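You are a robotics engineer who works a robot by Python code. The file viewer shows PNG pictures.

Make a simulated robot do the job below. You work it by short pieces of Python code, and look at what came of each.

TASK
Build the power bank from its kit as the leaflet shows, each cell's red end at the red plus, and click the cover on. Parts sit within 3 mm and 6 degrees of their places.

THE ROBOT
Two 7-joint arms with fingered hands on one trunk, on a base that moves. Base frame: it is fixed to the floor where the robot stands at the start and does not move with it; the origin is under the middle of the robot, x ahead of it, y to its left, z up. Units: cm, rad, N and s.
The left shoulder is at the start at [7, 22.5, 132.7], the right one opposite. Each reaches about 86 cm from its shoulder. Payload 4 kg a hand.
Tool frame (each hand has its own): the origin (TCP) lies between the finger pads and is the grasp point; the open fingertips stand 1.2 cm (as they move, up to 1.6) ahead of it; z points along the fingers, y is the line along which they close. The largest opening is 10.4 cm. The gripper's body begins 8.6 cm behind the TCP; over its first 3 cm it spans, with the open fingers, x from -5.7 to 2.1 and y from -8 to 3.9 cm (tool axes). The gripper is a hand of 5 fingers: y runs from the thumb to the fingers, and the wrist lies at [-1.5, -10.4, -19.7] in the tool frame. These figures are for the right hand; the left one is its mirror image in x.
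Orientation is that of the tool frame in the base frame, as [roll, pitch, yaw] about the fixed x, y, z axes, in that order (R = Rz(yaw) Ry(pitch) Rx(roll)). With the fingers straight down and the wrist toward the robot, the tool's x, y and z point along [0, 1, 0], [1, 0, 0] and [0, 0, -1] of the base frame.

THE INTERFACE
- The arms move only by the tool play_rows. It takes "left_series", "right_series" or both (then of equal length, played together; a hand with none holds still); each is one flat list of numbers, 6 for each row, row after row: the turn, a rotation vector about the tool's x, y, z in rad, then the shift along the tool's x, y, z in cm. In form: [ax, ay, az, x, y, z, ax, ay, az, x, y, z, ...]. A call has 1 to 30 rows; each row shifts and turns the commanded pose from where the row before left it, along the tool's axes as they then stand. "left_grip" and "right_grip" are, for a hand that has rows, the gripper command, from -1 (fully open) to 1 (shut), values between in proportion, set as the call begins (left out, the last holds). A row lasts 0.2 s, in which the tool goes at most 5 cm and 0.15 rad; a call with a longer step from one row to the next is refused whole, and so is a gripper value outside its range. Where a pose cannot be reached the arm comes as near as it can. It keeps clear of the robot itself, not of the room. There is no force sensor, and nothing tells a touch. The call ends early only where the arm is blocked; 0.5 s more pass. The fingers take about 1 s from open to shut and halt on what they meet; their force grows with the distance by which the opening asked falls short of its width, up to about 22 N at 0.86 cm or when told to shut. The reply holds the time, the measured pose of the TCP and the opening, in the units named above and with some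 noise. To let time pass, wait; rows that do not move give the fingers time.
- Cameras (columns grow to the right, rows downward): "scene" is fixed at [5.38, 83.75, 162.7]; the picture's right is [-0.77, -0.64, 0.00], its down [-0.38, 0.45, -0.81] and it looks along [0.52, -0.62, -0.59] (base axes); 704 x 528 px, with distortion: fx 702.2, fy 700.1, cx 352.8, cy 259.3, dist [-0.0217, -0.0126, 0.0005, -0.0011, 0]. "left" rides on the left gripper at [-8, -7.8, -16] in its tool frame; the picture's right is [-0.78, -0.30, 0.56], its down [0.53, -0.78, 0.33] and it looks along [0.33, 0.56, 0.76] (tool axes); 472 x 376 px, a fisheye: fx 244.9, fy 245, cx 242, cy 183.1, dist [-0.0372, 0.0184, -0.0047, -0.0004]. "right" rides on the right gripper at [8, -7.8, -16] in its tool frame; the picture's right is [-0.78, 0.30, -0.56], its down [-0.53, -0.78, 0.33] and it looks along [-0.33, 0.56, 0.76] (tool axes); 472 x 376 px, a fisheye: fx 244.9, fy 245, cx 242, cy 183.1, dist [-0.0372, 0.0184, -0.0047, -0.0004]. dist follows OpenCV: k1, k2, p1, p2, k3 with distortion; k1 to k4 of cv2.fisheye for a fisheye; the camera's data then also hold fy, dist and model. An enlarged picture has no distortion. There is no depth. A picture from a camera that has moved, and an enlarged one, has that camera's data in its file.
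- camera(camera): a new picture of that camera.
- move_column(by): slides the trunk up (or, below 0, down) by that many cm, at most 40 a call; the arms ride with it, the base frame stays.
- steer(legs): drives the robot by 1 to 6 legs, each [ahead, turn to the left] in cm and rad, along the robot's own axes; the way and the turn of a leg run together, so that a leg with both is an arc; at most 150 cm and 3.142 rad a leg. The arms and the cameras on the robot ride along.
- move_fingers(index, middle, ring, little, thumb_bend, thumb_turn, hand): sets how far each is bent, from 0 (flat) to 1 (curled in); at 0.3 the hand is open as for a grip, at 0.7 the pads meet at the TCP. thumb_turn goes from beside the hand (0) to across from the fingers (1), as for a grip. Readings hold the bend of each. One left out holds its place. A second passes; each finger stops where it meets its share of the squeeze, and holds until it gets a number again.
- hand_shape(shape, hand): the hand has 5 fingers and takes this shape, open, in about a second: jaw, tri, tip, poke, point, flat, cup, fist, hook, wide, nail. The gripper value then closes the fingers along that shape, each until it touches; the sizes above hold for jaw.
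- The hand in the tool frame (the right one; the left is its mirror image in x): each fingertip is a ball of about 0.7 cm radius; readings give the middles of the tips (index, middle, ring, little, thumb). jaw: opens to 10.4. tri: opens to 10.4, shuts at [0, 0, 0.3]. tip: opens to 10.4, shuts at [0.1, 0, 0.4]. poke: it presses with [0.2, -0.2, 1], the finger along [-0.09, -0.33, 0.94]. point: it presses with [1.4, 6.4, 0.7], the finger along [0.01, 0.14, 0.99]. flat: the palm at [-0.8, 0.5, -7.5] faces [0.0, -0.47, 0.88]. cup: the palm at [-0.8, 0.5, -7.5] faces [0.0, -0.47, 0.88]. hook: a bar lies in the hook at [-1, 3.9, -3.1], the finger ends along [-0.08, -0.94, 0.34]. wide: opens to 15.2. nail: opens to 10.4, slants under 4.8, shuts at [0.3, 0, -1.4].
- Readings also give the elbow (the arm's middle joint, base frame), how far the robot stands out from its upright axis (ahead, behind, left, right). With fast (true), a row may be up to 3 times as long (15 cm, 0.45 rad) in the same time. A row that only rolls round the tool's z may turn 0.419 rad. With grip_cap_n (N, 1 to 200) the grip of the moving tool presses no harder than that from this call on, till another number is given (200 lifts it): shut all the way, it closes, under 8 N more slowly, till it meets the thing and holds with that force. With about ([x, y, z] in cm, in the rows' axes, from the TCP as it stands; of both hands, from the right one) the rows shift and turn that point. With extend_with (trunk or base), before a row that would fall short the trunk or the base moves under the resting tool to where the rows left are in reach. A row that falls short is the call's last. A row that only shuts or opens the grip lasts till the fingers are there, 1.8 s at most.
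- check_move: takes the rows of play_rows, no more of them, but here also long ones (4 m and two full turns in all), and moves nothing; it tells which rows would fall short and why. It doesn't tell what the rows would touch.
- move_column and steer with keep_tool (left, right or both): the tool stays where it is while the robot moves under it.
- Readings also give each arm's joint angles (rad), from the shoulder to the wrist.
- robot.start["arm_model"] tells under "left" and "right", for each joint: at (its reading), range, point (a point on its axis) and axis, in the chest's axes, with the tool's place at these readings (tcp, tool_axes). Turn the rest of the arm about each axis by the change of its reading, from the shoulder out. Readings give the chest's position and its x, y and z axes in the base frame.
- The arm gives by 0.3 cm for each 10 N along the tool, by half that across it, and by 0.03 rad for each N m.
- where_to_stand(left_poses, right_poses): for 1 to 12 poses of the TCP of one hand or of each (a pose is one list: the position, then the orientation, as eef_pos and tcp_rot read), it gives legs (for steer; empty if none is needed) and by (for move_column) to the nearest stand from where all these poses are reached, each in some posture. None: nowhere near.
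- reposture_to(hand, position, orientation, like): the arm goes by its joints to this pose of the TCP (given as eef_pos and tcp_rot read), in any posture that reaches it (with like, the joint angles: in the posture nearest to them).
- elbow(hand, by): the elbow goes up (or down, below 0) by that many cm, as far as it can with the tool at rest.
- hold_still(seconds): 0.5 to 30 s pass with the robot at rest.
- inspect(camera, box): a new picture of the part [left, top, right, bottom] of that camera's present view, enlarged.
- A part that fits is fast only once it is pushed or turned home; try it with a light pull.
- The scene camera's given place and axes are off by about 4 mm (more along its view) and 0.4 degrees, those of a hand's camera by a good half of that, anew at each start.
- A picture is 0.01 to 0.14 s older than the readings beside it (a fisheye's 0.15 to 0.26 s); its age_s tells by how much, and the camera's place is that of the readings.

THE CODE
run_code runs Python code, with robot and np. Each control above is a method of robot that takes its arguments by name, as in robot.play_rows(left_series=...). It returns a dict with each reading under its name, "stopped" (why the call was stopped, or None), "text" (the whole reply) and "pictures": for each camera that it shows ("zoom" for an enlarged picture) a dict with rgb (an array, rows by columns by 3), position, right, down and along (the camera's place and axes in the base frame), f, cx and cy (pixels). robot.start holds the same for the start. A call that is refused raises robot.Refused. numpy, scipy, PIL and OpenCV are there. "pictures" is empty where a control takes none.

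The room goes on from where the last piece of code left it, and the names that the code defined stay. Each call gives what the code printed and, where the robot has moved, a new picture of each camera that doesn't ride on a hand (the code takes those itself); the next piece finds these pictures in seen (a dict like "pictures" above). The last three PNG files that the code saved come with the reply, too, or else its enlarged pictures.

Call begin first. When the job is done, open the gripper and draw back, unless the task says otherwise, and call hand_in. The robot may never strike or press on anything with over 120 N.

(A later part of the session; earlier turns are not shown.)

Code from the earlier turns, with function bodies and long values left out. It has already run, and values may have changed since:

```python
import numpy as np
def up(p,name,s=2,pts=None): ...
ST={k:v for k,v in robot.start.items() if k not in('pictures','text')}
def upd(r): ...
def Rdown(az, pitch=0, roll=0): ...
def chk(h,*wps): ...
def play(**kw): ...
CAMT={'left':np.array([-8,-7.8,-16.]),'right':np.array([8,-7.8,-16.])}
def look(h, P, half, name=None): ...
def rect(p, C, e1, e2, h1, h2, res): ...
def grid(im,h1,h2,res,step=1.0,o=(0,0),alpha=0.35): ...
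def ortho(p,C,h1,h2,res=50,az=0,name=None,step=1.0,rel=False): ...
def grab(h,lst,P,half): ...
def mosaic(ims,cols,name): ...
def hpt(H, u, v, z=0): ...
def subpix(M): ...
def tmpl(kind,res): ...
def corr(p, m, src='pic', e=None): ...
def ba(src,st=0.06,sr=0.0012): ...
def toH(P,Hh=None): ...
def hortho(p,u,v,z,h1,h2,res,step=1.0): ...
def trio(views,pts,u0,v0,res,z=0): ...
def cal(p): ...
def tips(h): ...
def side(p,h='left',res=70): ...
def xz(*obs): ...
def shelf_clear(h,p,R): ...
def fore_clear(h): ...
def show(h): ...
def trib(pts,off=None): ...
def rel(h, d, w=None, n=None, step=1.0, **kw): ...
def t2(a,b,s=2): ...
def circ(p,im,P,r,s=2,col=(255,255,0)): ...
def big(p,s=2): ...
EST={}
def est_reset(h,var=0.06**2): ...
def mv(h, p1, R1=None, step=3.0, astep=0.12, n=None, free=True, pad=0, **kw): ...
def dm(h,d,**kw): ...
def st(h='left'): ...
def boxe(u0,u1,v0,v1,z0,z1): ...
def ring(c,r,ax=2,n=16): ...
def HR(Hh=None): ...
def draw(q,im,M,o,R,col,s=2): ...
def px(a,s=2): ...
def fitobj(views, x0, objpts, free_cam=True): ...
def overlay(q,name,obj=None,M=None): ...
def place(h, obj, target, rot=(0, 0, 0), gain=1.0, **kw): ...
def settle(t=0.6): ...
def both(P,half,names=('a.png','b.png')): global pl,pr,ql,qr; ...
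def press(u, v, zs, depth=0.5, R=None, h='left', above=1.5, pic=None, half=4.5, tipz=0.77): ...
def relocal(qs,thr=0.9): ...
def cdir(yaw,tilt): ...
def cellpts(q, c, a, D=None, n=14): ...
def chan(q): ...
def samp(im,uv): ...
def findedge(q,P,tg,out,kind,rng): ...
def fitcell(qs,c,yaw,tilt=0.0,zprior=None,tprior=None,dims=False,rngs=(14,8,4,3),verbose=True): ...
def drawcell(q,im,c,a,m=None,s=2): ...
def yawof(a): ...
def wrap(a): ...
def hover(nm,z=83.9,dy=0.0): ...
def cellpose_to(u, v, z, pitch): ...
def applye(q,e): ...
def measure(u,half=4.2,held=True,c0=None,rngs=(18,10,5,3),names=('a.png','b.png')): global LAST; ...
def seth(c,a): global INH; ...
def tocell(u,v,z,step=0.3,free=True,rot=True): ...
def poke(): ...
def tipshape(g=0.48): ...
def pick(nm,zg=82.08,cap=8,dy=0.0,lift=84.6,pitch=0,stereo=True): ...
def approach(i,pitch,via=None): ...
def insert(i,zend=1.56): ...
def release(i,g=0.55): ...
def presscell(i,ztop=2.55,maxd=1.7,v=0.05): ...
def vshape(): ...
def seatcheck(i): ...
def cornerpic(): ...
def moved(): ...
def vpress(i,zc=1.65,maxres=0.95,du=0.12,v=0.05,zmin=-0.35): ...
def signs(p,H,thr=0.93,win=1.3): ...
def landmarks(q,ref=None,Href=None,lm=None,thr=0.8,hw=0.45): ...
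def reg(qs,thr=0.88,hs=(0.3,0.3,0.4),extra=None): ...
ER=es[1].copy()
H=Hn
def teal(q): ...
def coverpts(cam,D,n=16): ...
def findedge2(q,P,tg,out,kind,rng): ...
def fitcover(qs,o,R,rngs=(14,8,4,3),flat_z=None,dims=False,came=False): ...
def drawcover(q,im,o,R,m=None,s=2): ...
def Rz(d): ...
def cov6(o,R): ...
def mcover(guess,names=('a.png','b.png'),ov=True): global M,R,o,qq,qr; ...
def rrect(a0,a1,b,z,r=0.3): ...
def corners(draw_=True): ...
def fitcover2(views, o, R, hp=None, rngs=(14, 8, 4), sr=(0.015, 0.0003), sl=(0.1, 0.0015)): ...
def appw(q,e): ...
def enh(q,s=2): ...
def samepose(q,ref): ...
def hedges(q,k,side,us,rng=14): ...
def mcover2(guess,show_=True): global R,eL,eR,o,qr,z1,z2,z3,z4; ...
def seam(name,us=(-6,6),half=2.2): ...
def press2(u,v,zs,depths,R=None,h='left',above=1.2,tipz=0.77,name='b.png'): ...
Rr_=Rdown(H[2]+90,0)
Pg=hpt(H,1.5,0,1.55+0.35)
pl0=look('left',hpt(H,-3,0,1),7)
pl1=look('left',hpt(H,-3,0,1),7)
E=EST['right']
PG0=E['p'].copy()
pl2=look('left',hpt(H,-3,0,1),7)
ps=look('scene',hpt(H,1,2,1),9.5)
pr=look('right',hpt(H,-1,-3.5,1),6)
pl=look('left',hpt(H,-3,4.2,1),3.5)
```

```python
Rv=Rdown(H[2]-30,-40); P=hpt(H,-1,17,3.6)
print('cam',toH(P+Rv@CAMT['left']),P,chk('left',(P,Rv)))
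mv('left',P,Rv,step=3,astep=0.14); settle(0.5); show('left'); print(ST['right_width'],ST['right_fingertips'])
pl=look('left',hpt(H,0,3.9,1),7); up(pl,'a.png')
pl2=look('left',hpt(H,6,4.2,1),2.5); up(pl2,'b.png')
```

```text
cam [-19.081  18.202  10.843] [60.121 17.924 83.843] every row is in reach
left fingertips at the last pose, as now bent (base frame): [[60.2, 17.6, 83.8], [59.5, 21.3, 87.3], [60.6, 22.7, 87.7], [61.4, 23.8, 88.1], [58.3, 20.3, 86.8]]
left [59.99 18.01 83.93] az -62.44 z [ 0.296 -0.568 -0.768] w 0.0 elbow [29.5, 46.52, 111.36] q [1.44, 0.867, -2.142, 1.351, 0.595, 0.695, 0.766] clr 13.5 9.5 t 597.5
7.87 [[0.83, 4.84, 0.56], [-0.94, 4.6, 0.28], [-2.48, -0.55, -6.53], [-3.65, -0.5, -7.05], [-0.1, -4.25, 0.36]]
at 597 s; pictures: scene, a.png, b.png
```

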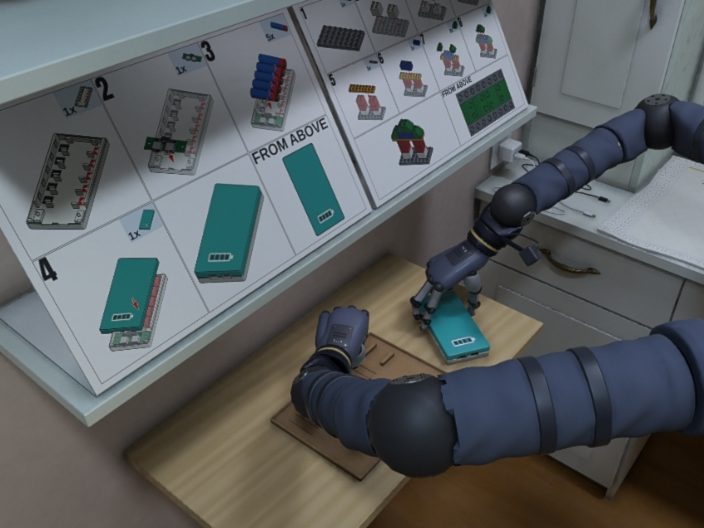

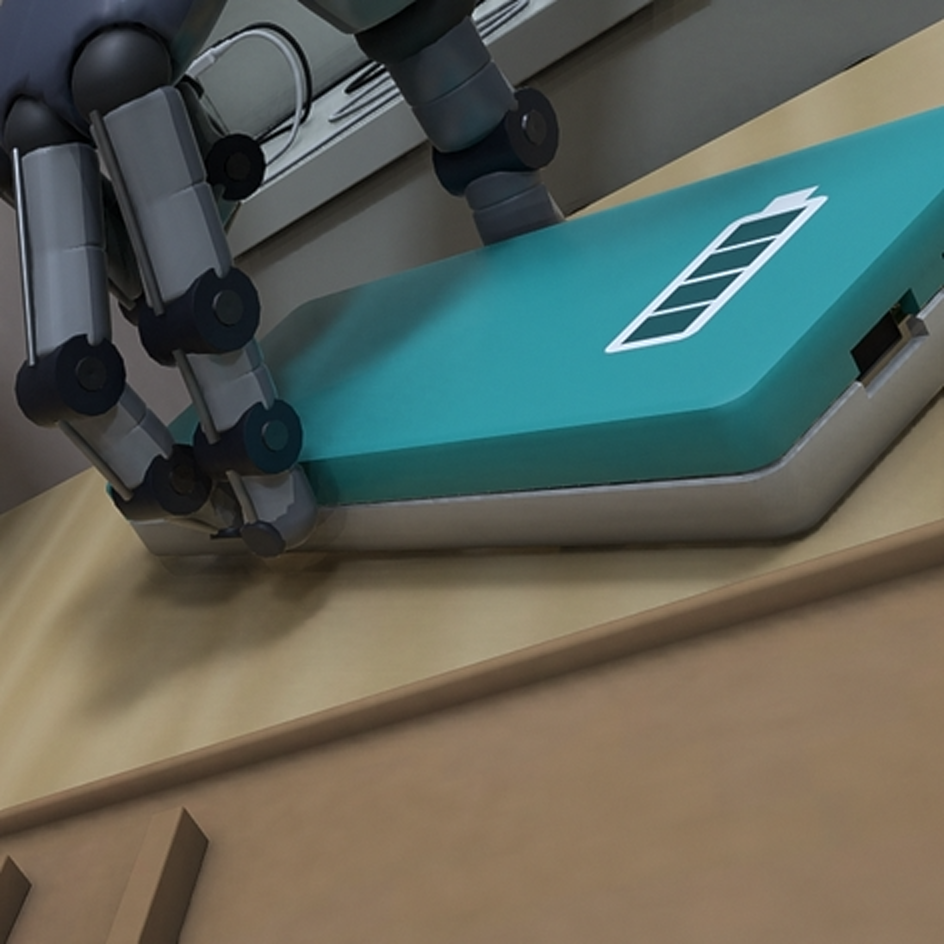

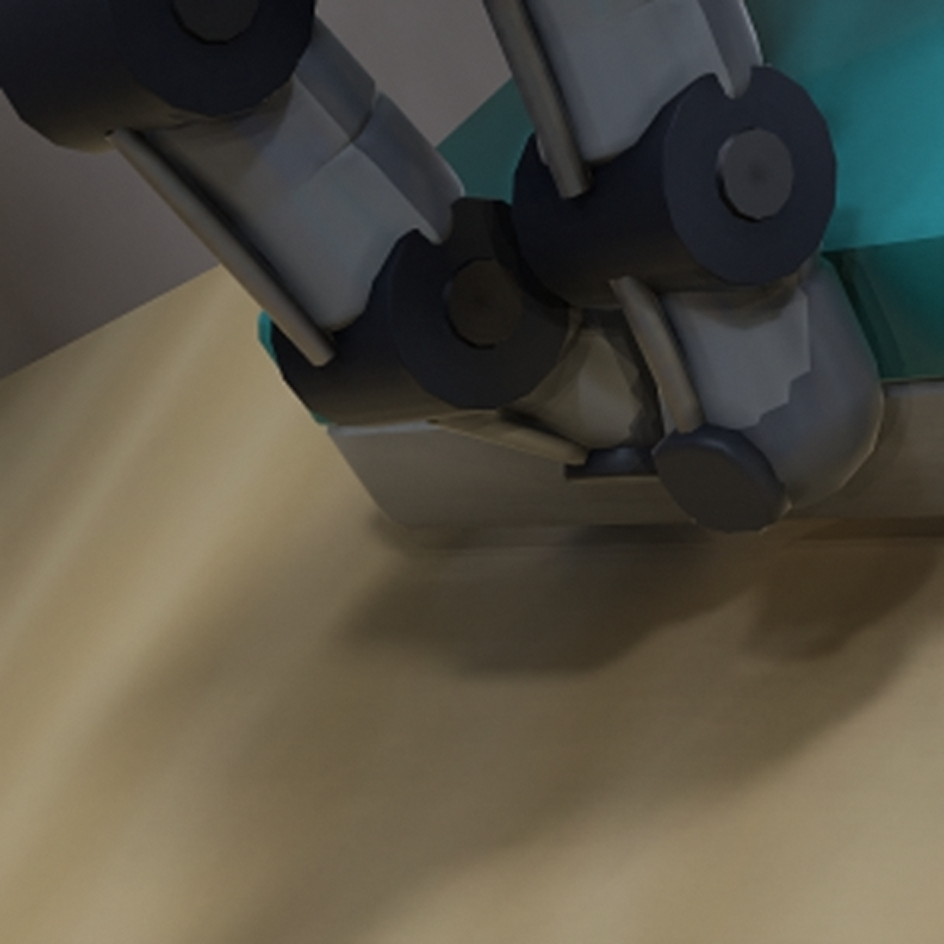

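```python
E=EST['right']
mv('right',PG0+[0,0,-0.03],step=0.12,free=False,pad=2); print(E['res'])
play(right_series=[0]*18,right_grip=-0.95); print(ST['right_width'],[toH(t) for t in tips('right')[[0,1,4]]])
mv('right',PG0+[0,0,2.6],step=0.7,pad=1); show('right')
mv('right',[50.5,-9,85.5],Rdown(52,-20),step=2,astep=0.1); show('right')
mv('right',[54.8,-14.05,84.5],Rdown(50,-35),step=2,astep=0.1,pad=1); show('right')
settle()
pl=look('left',hpt(H,0,2,1),9); up(pl,'a.png')
pl2=look('left',hpt(H,6,4.2,1),2.5); up(pl2,'b.png')
pr=look('right',hpt(H,0,0,1),9.5); up(pr,'c.png')
```

```text
[ 0.062  0.132 -0.128]
9.98 [array([0.756, 5.923, 1.532]), array([2.497, 6.026, 1.385]), array([ 1.47, -5.63,  1.62])]
right [53.09  2.29 84.77] az 57.36 z [-0. -0. -1.] w 9.98 elbow [37.52, -35.03, 112.32] q [1.489, 0.449, -1.794, 1.677, 1.234, -0.703, 0.377] clr 2.4 2.4 t 602.3
right [50.44 -8.83 85.52] az 52.30 z [ 0.204  0.271 -0.941] w 9.98 elbow [26.29, -48.6, 109.12] q [1.255, 0.967, -1.688, 2.007, 0.801, -0.36, 0.517] clr 10.0 10.6 t 604.0
right [ 54.83 -14.09  84.59] az 50.05 z [ 0.373  0.442 -0.816] w 9.98 elbow [22.46, -50.2, 106.23] q [1.038, 1.054, -1.566, 1.817, 0.682, 0.072, 0.49] clr 13.6 13.8 t 605.5
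at 606 s; pictures: scene, a.png, b.png, c.png
```

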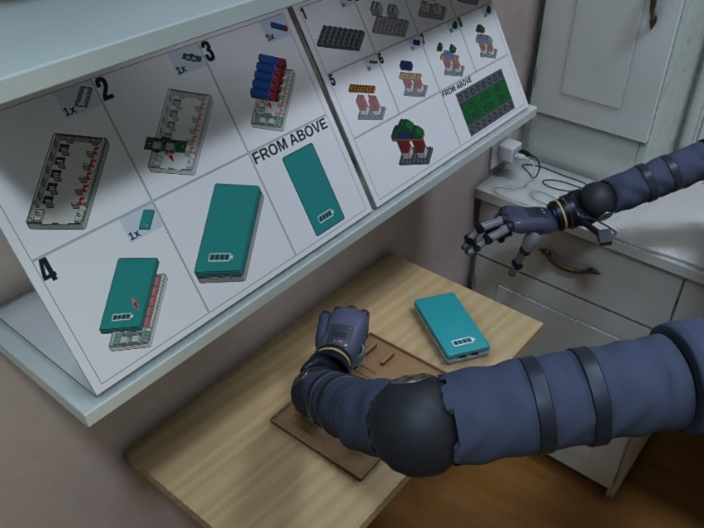

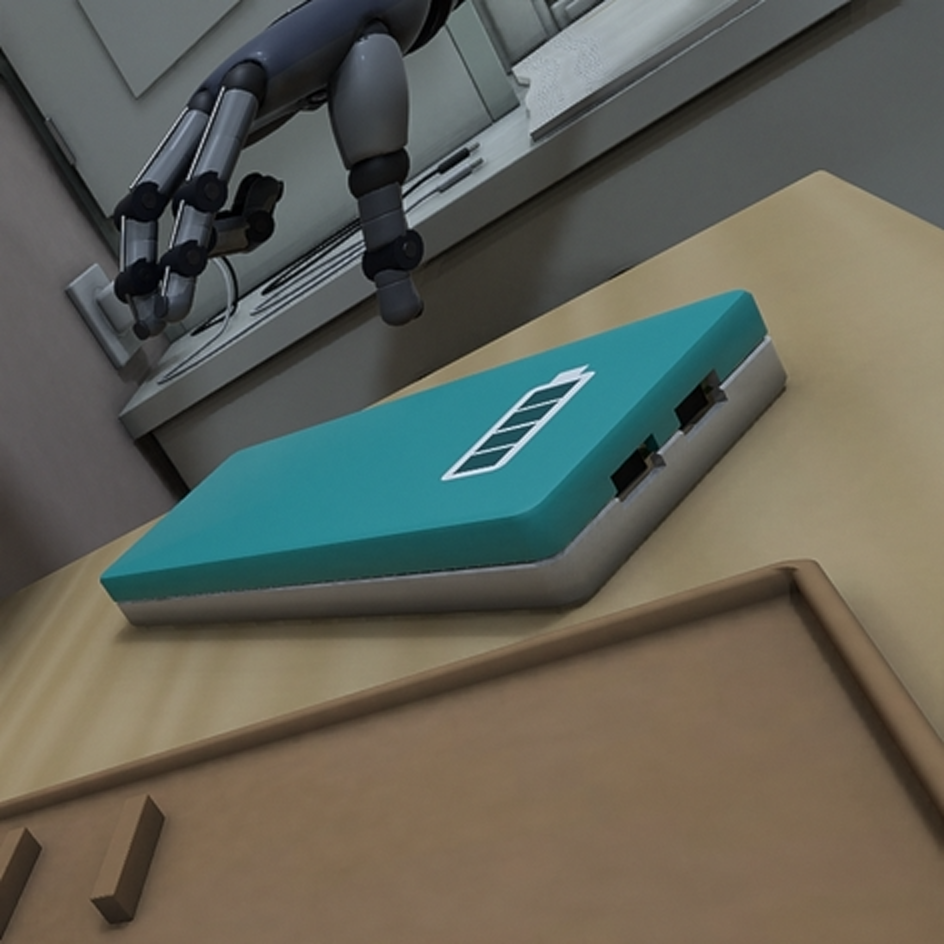

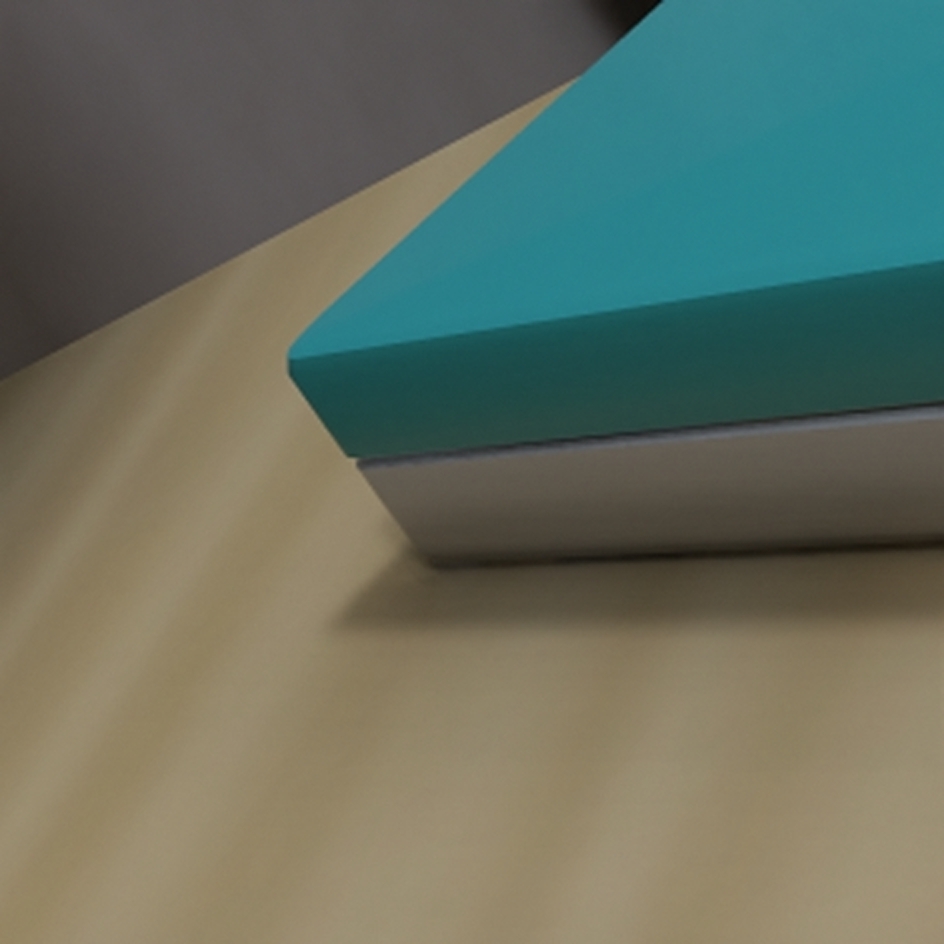

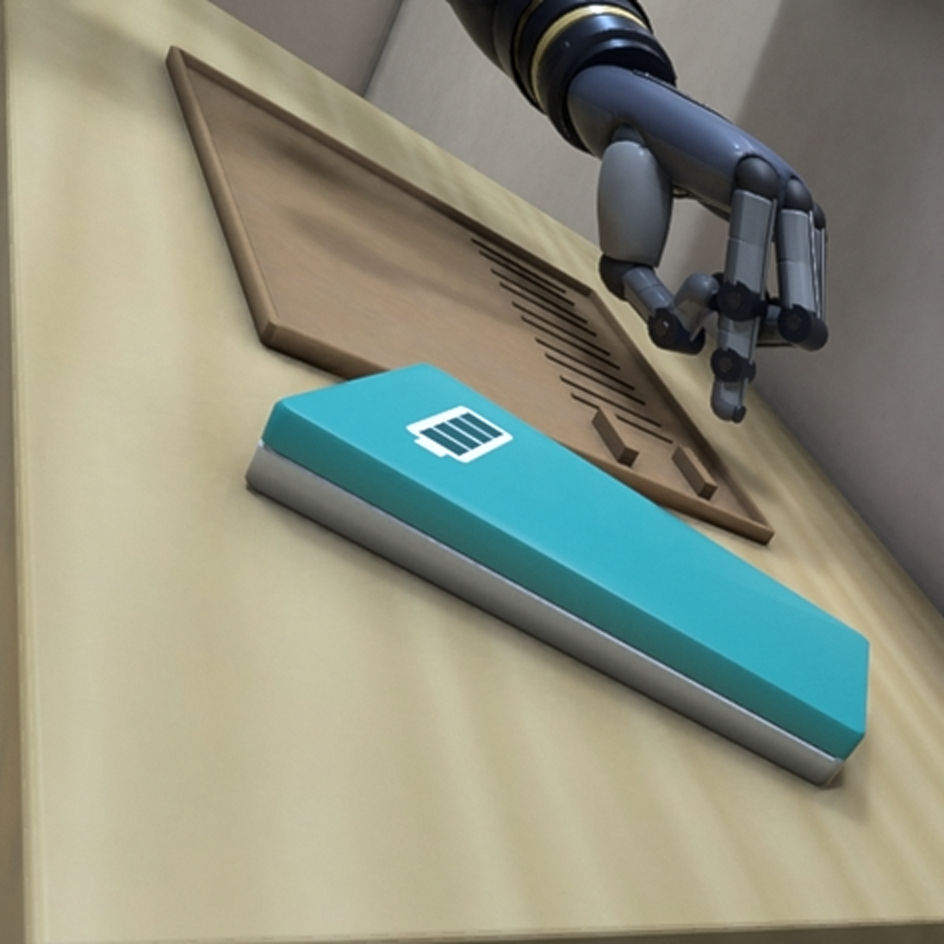

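```python
ql,qr=cal(pl),applye(cal(pr),ER); o0,R0=HR()
o,R,D,qq,M=fitcover([ql,qr],hpt(H,0,0.35,1.04),R0,rngs=(20,14,8,4,3),came=True)
print(cov6(o,R)[:3])
H=np.array([o[0],o[1],np.degrees(np.arctan2(R[1,0],R[0,0])),H[3]]); print(H,'from start',np.hypot(H[0]-54.51,H[1]-1.54))
mv('left',[52,15,86.5],Rdown(H[2],-20),step=2,astep=0.1); show('left')
mv('left',hpt(H,-4.0,0,5.5),Rdown(H[2]),step=2,astep=0.1); show('left')
```

```text
cover [52.083  3.438 81.109] az -32.14 tilt [ 0.036 -0.075]  n [58, 64] med px 0.19
[-0.022  0.462  0.865]
[ 52.083   3.438 -32.137  80.243] from start 3.0806803993869214
left [52.15 14.83 86.52] az -31.92 z [ 0.297 -0.184 -0.937] w 0.0 elbow [20.96, 50.22, 104.65] q [0.866, 1.058, -1.236, 2.115, 0.473, -0.653, 0.817] clr 11.8 13.0 t 607.8
left [48.72  5.61 85.64] az -32.19 z [-0.003 -0.002 -1.   ] w 0.0 elbow [30.35, 41.68, 102.82] q [1.051, 0.682, -1.312, 2.053, 0.738, -1.204, 0.794] clr 8.2 9.0 t 609.4
at 609 s; pictures: scene
```

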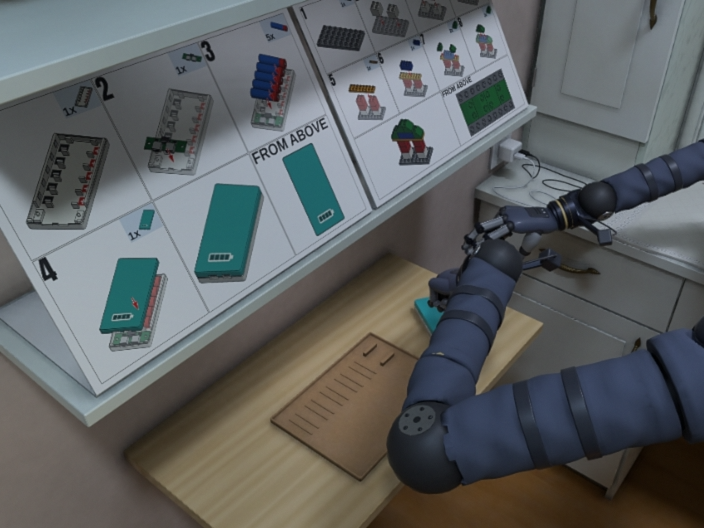

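```python
_=press2(-4.0,0,2.17,[0,0.35,0.7,1.0],name='a.png')
_=press2(4.0,0,2.17,[0,0.35,0.7,1.0],name='b.png'); show('left')
settle(); _=seam('c.png')
```

```text
d 0.00 res [0.007 0.01  0.087] idx [-0.22, 0.1, 0.33]
  d 0.35 res [-0.004  0.121  0.277] idx [-0.22, 0.1, 0.33]
  d 0.70 res [0.036 0.04  0.587] idx [-0.23, -0.09, 0.28]
  d 1.00 res [0.046 0.023 0.777] idx [-0.38, -0.23, 0.21]
  d 0.00 res [-0.066 -0.143 -0.003] idx [-0.25, 0.12, 0.31]
  d 0.35 res [ 0.158 -0.179  0.167] idx [-0.35, -0.14, 0.24]
  d 0.70 res [ 0.149 -0.185  0.507] idx [-0.35, -0.14, 0.24]
  d 1.00 res [ 0.196 -0.203  0.857] idx [-0.35, -0.1, 0.18]
left [55.41  1.49 84.62] az -32.02 z [ 0.002 -0.002 -1.   ] w 0.0 elbow [33.95, 36.2, 102.23] q [1.091, 0.489, -1.306, 1.745, 0.766, -1.145, 0.689] clr 3.3 4.3 t 626.1
at 627 s; pictures: scene, a.png, b.png, c.png
```

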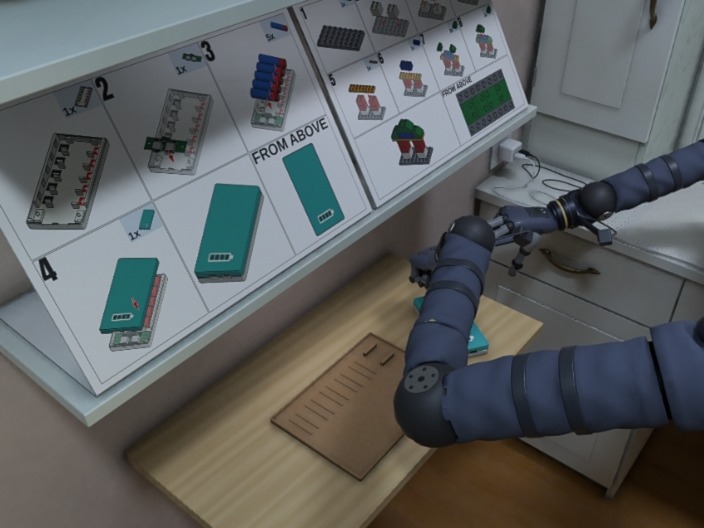

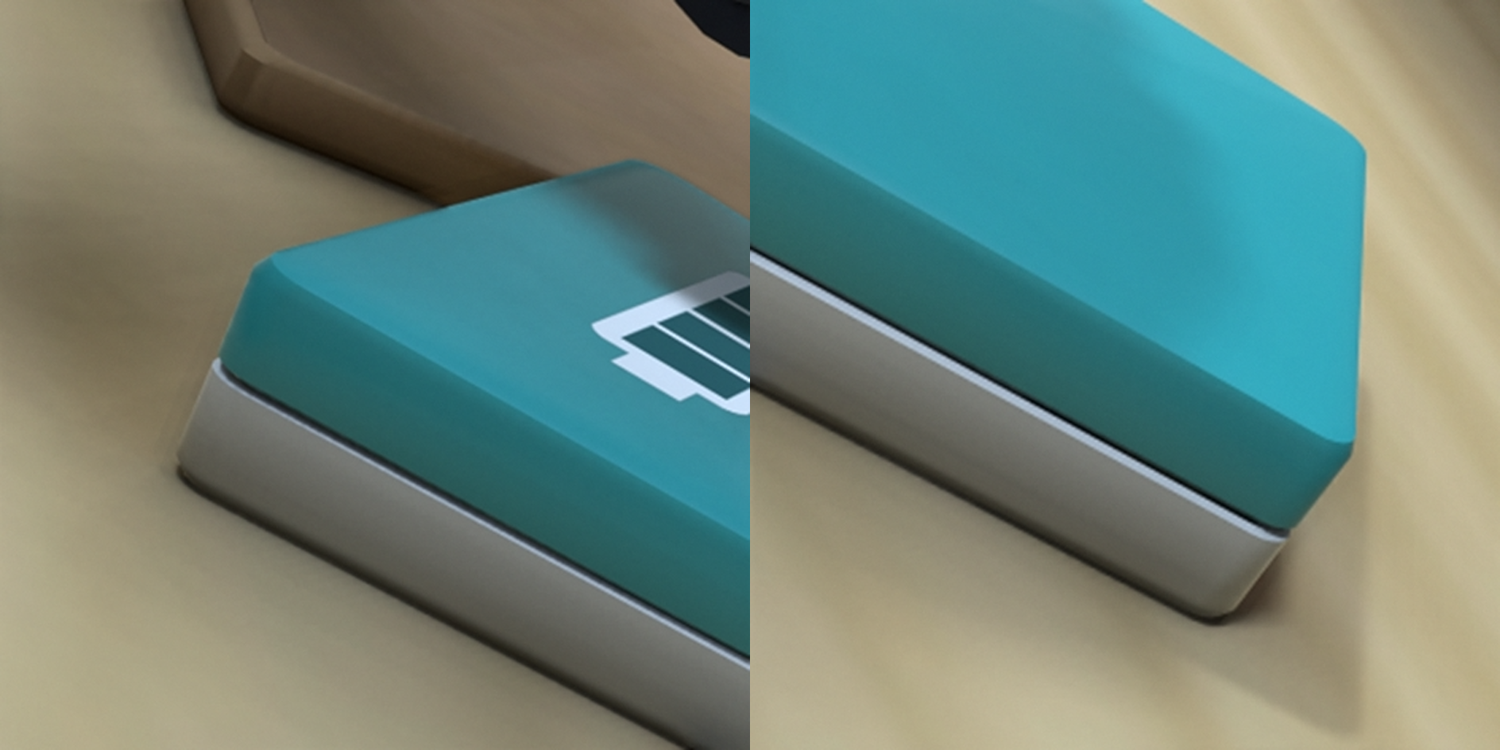

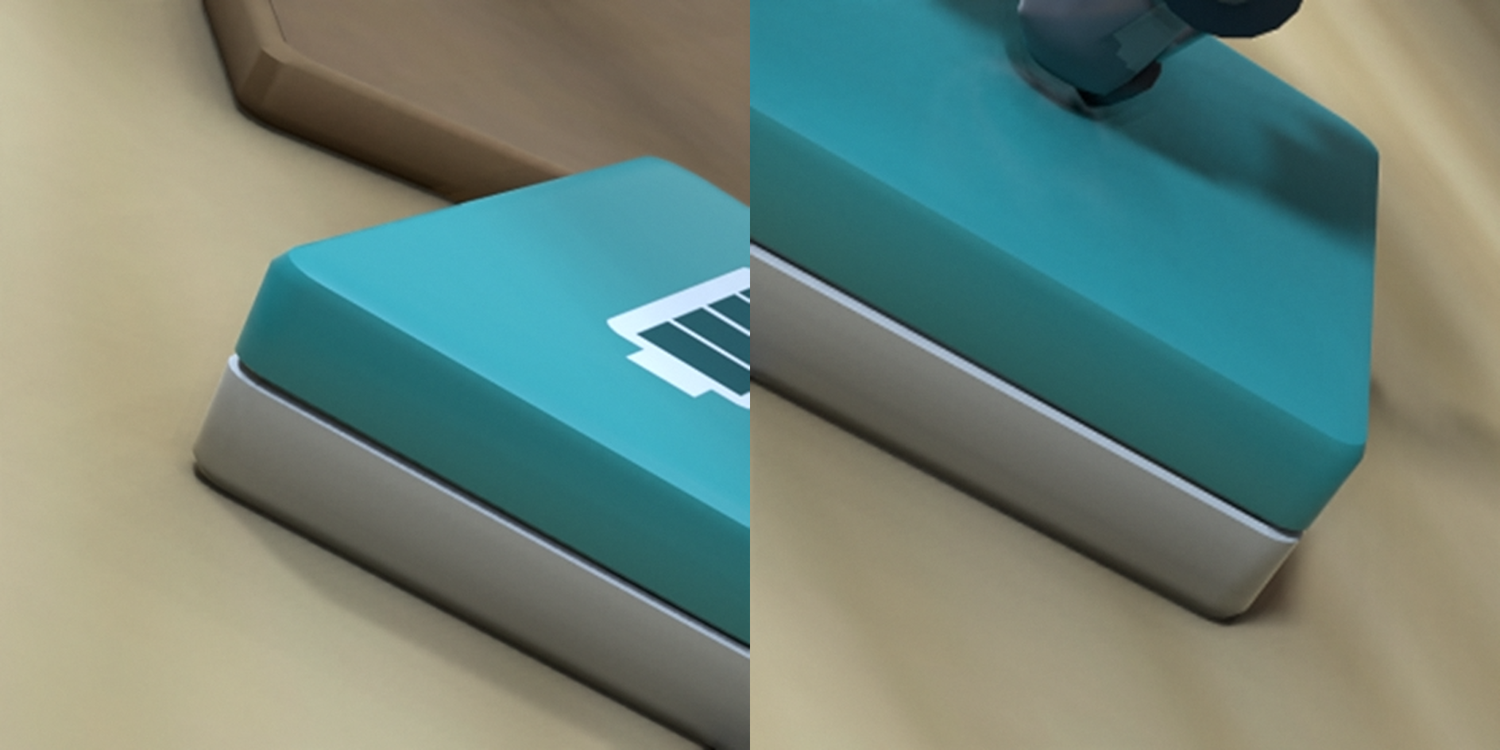

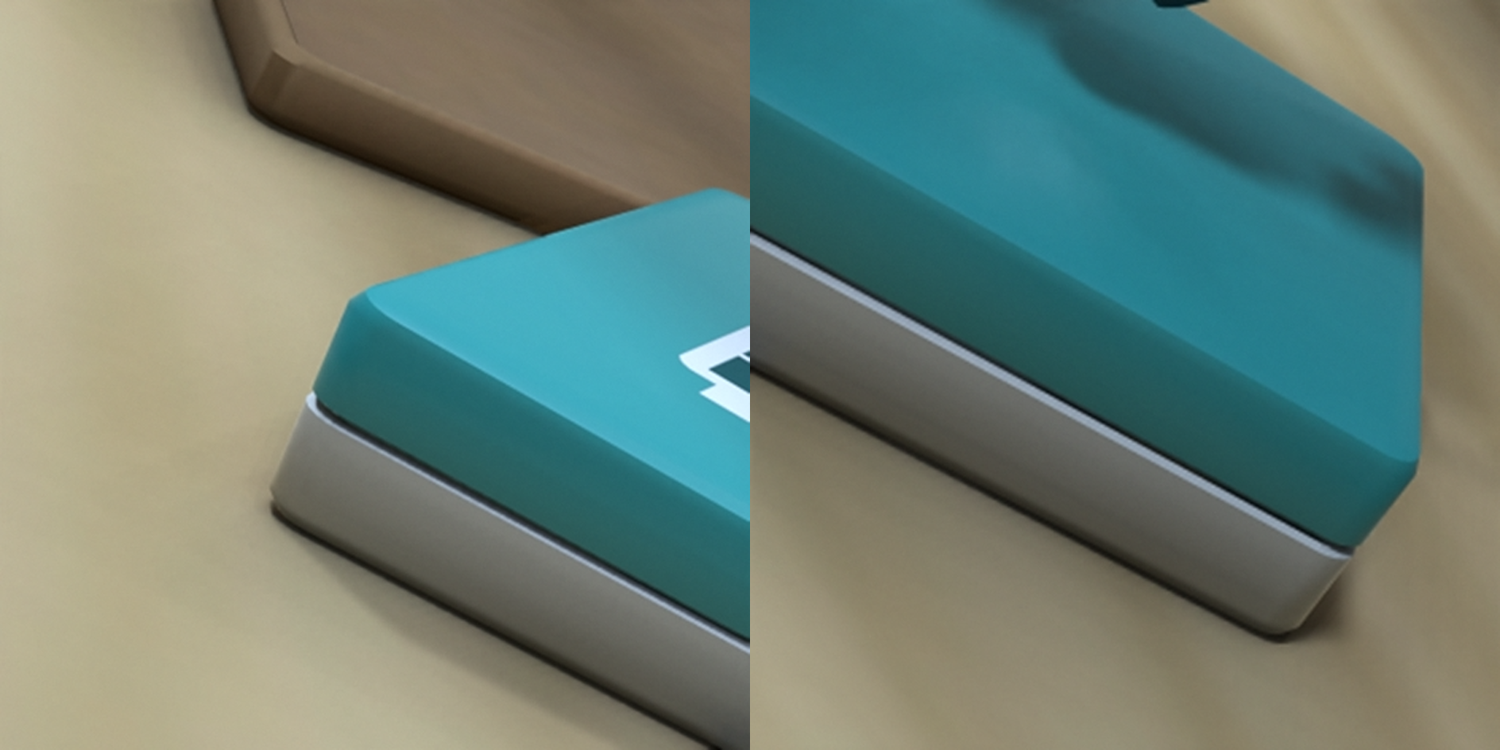

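```python
mv('left',[50,6,85.6],Rdown(H[2]),step=1.5); 
mv('left',[42,20,92],Rdown(-25,-20),step=2.5,astep=0.1); show('left')
mv('right',[43,-20,92],Rdown(40,-25),step=2.5,astep=0.1); show('right')
upd(robot.hand_shape(shape='jaw',hand='left')); upd(robot.hand_shape(shape='jaw',hand='right'))
play(left_series=[0]*6,right_series=[0]*6,left_grip=-1,right_grip=-1); settle(1.5)
pl=look('left',hpt(H,0,0,1),11); pr=look('right',hpt(H,0,0,1),11); up(pl,'a.png'); up(pr,'b.png')
ps=look('scene',[53,12,81],26); up(ps,'c.png')
o0,R0=HR(); o,R,D,qq,M=fitcover([cal(pl),cal(pr)],hpt(H,0.3,0,1.0),R0,rngs=(20,14,8,4,3),came=True)
print('from start',np.hypot(o[0]-54.51,o[1]-1.54),ST['left_width'],ST['right_width'])
```

```text
left [42.55 19.48 91.76] az -25.66 z [ 0.291 -0.143 -0.946] w 0.0 elbow [12.84, 54.51, 111.01] q [0.775, 1.386, -1.138, 2.508, 0.41, -0.787, 1.038] clr 19.8 20.8 t 630.0
right [ 42.78 -20.11  92.15] az 40.00 z [ 0.325  0.27  -0.906] w 9.98 elbow [10.39, -55.28, 113.02] q [0.778, 1.501, -1.18, 2.389, 0.59, -0.328, 0.724] clr 18.5 19.9 t 631.9
cover [52.552  3.092 81.134] az -31.88 tilt [-0.215 -0.212]  n [58, 58] med px 0.11
from start 2.498431737322577 10.37 9.89
at 636 s; pictures: scene, a.png, b.png, c.png
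```

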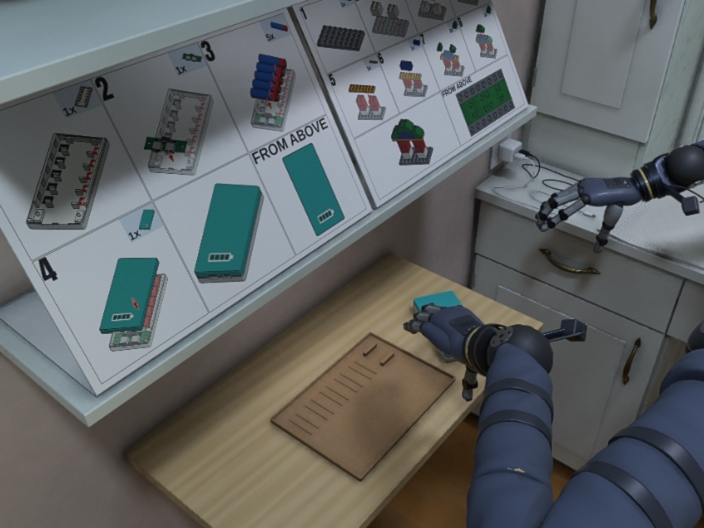

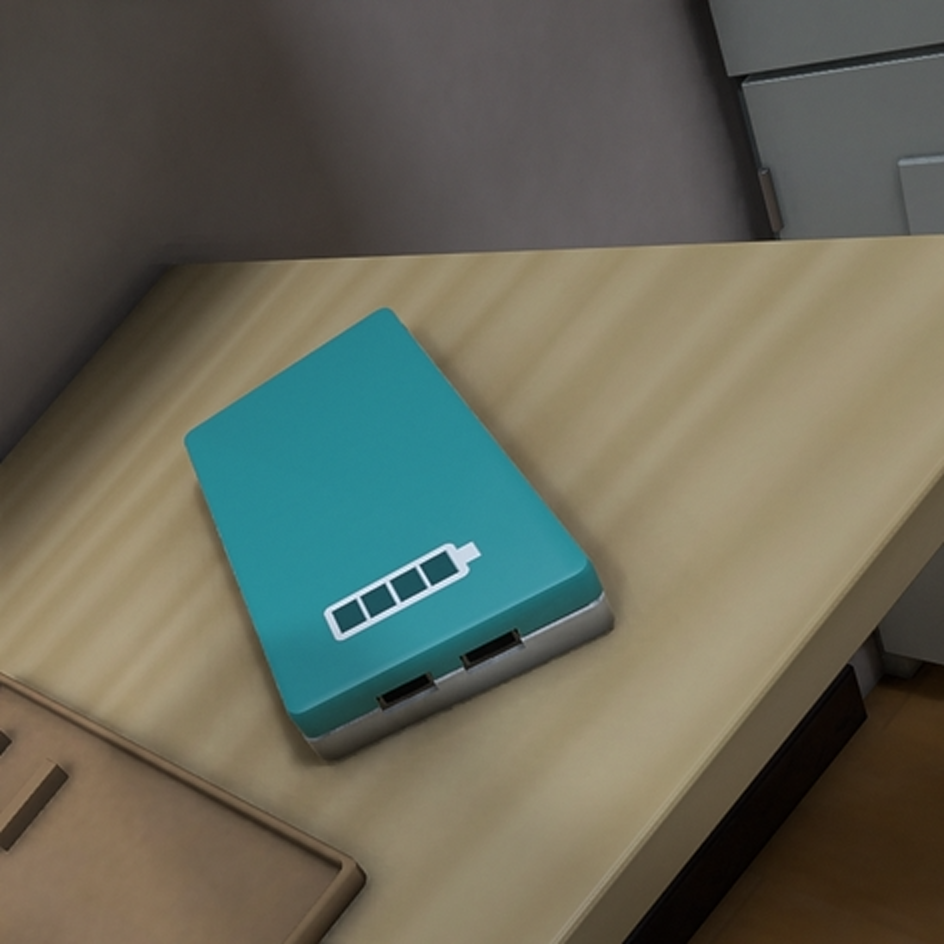

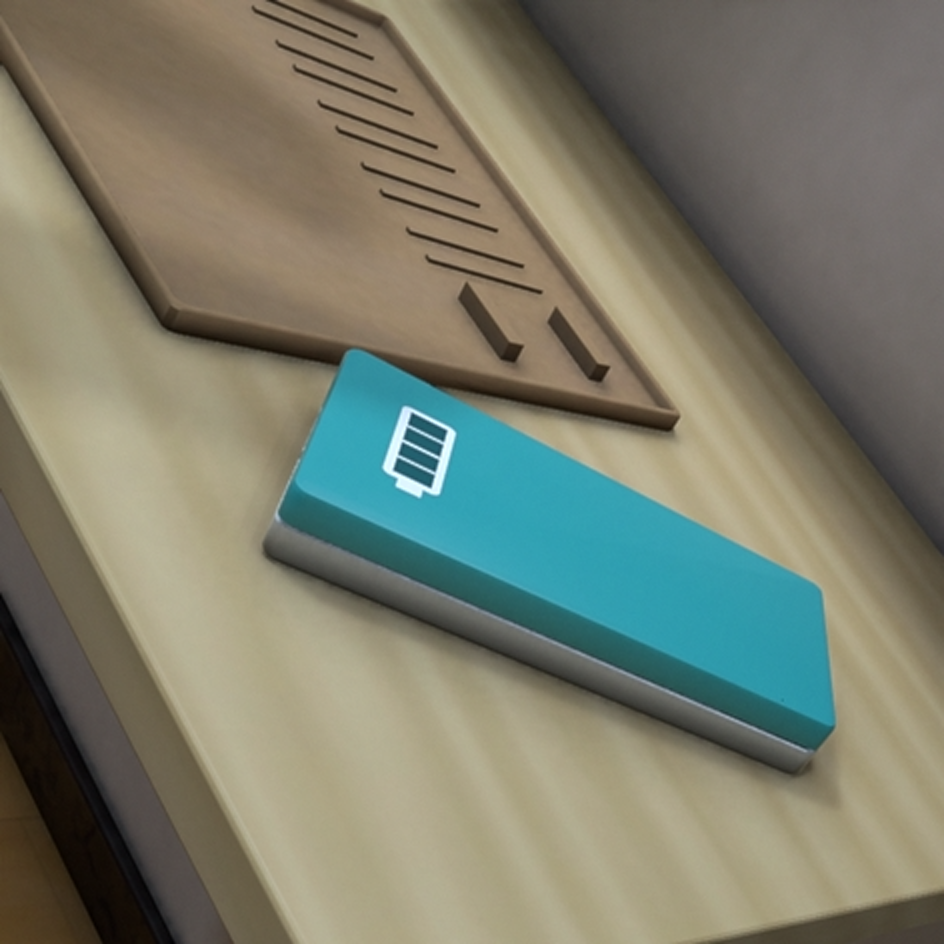

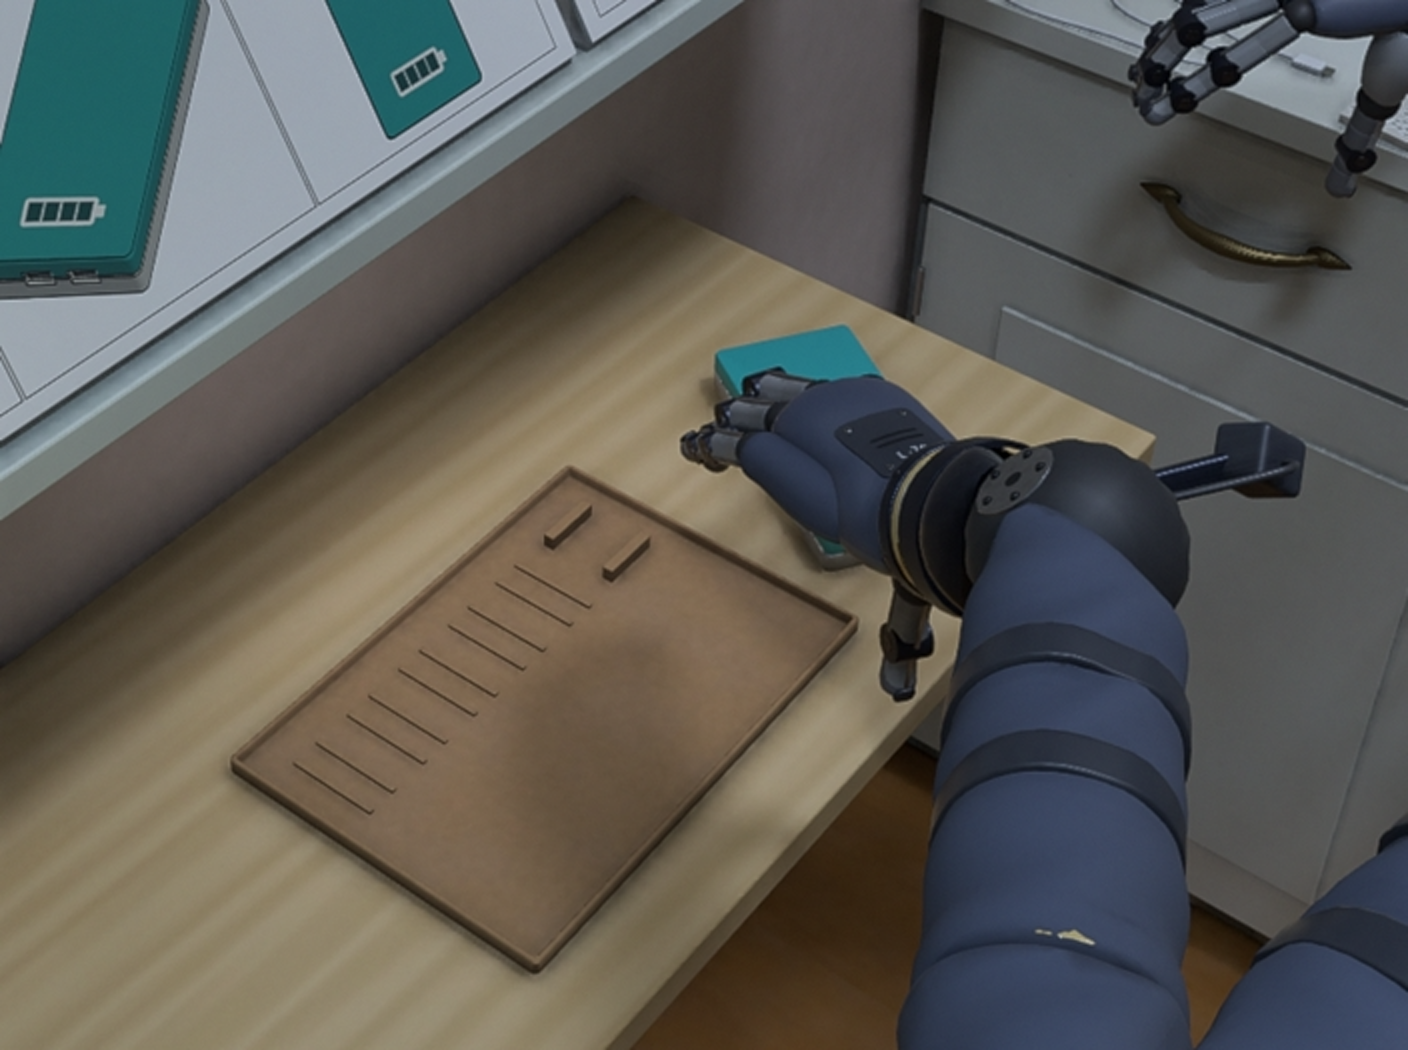

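Request:
hand_in()

```text
Handed in.
```

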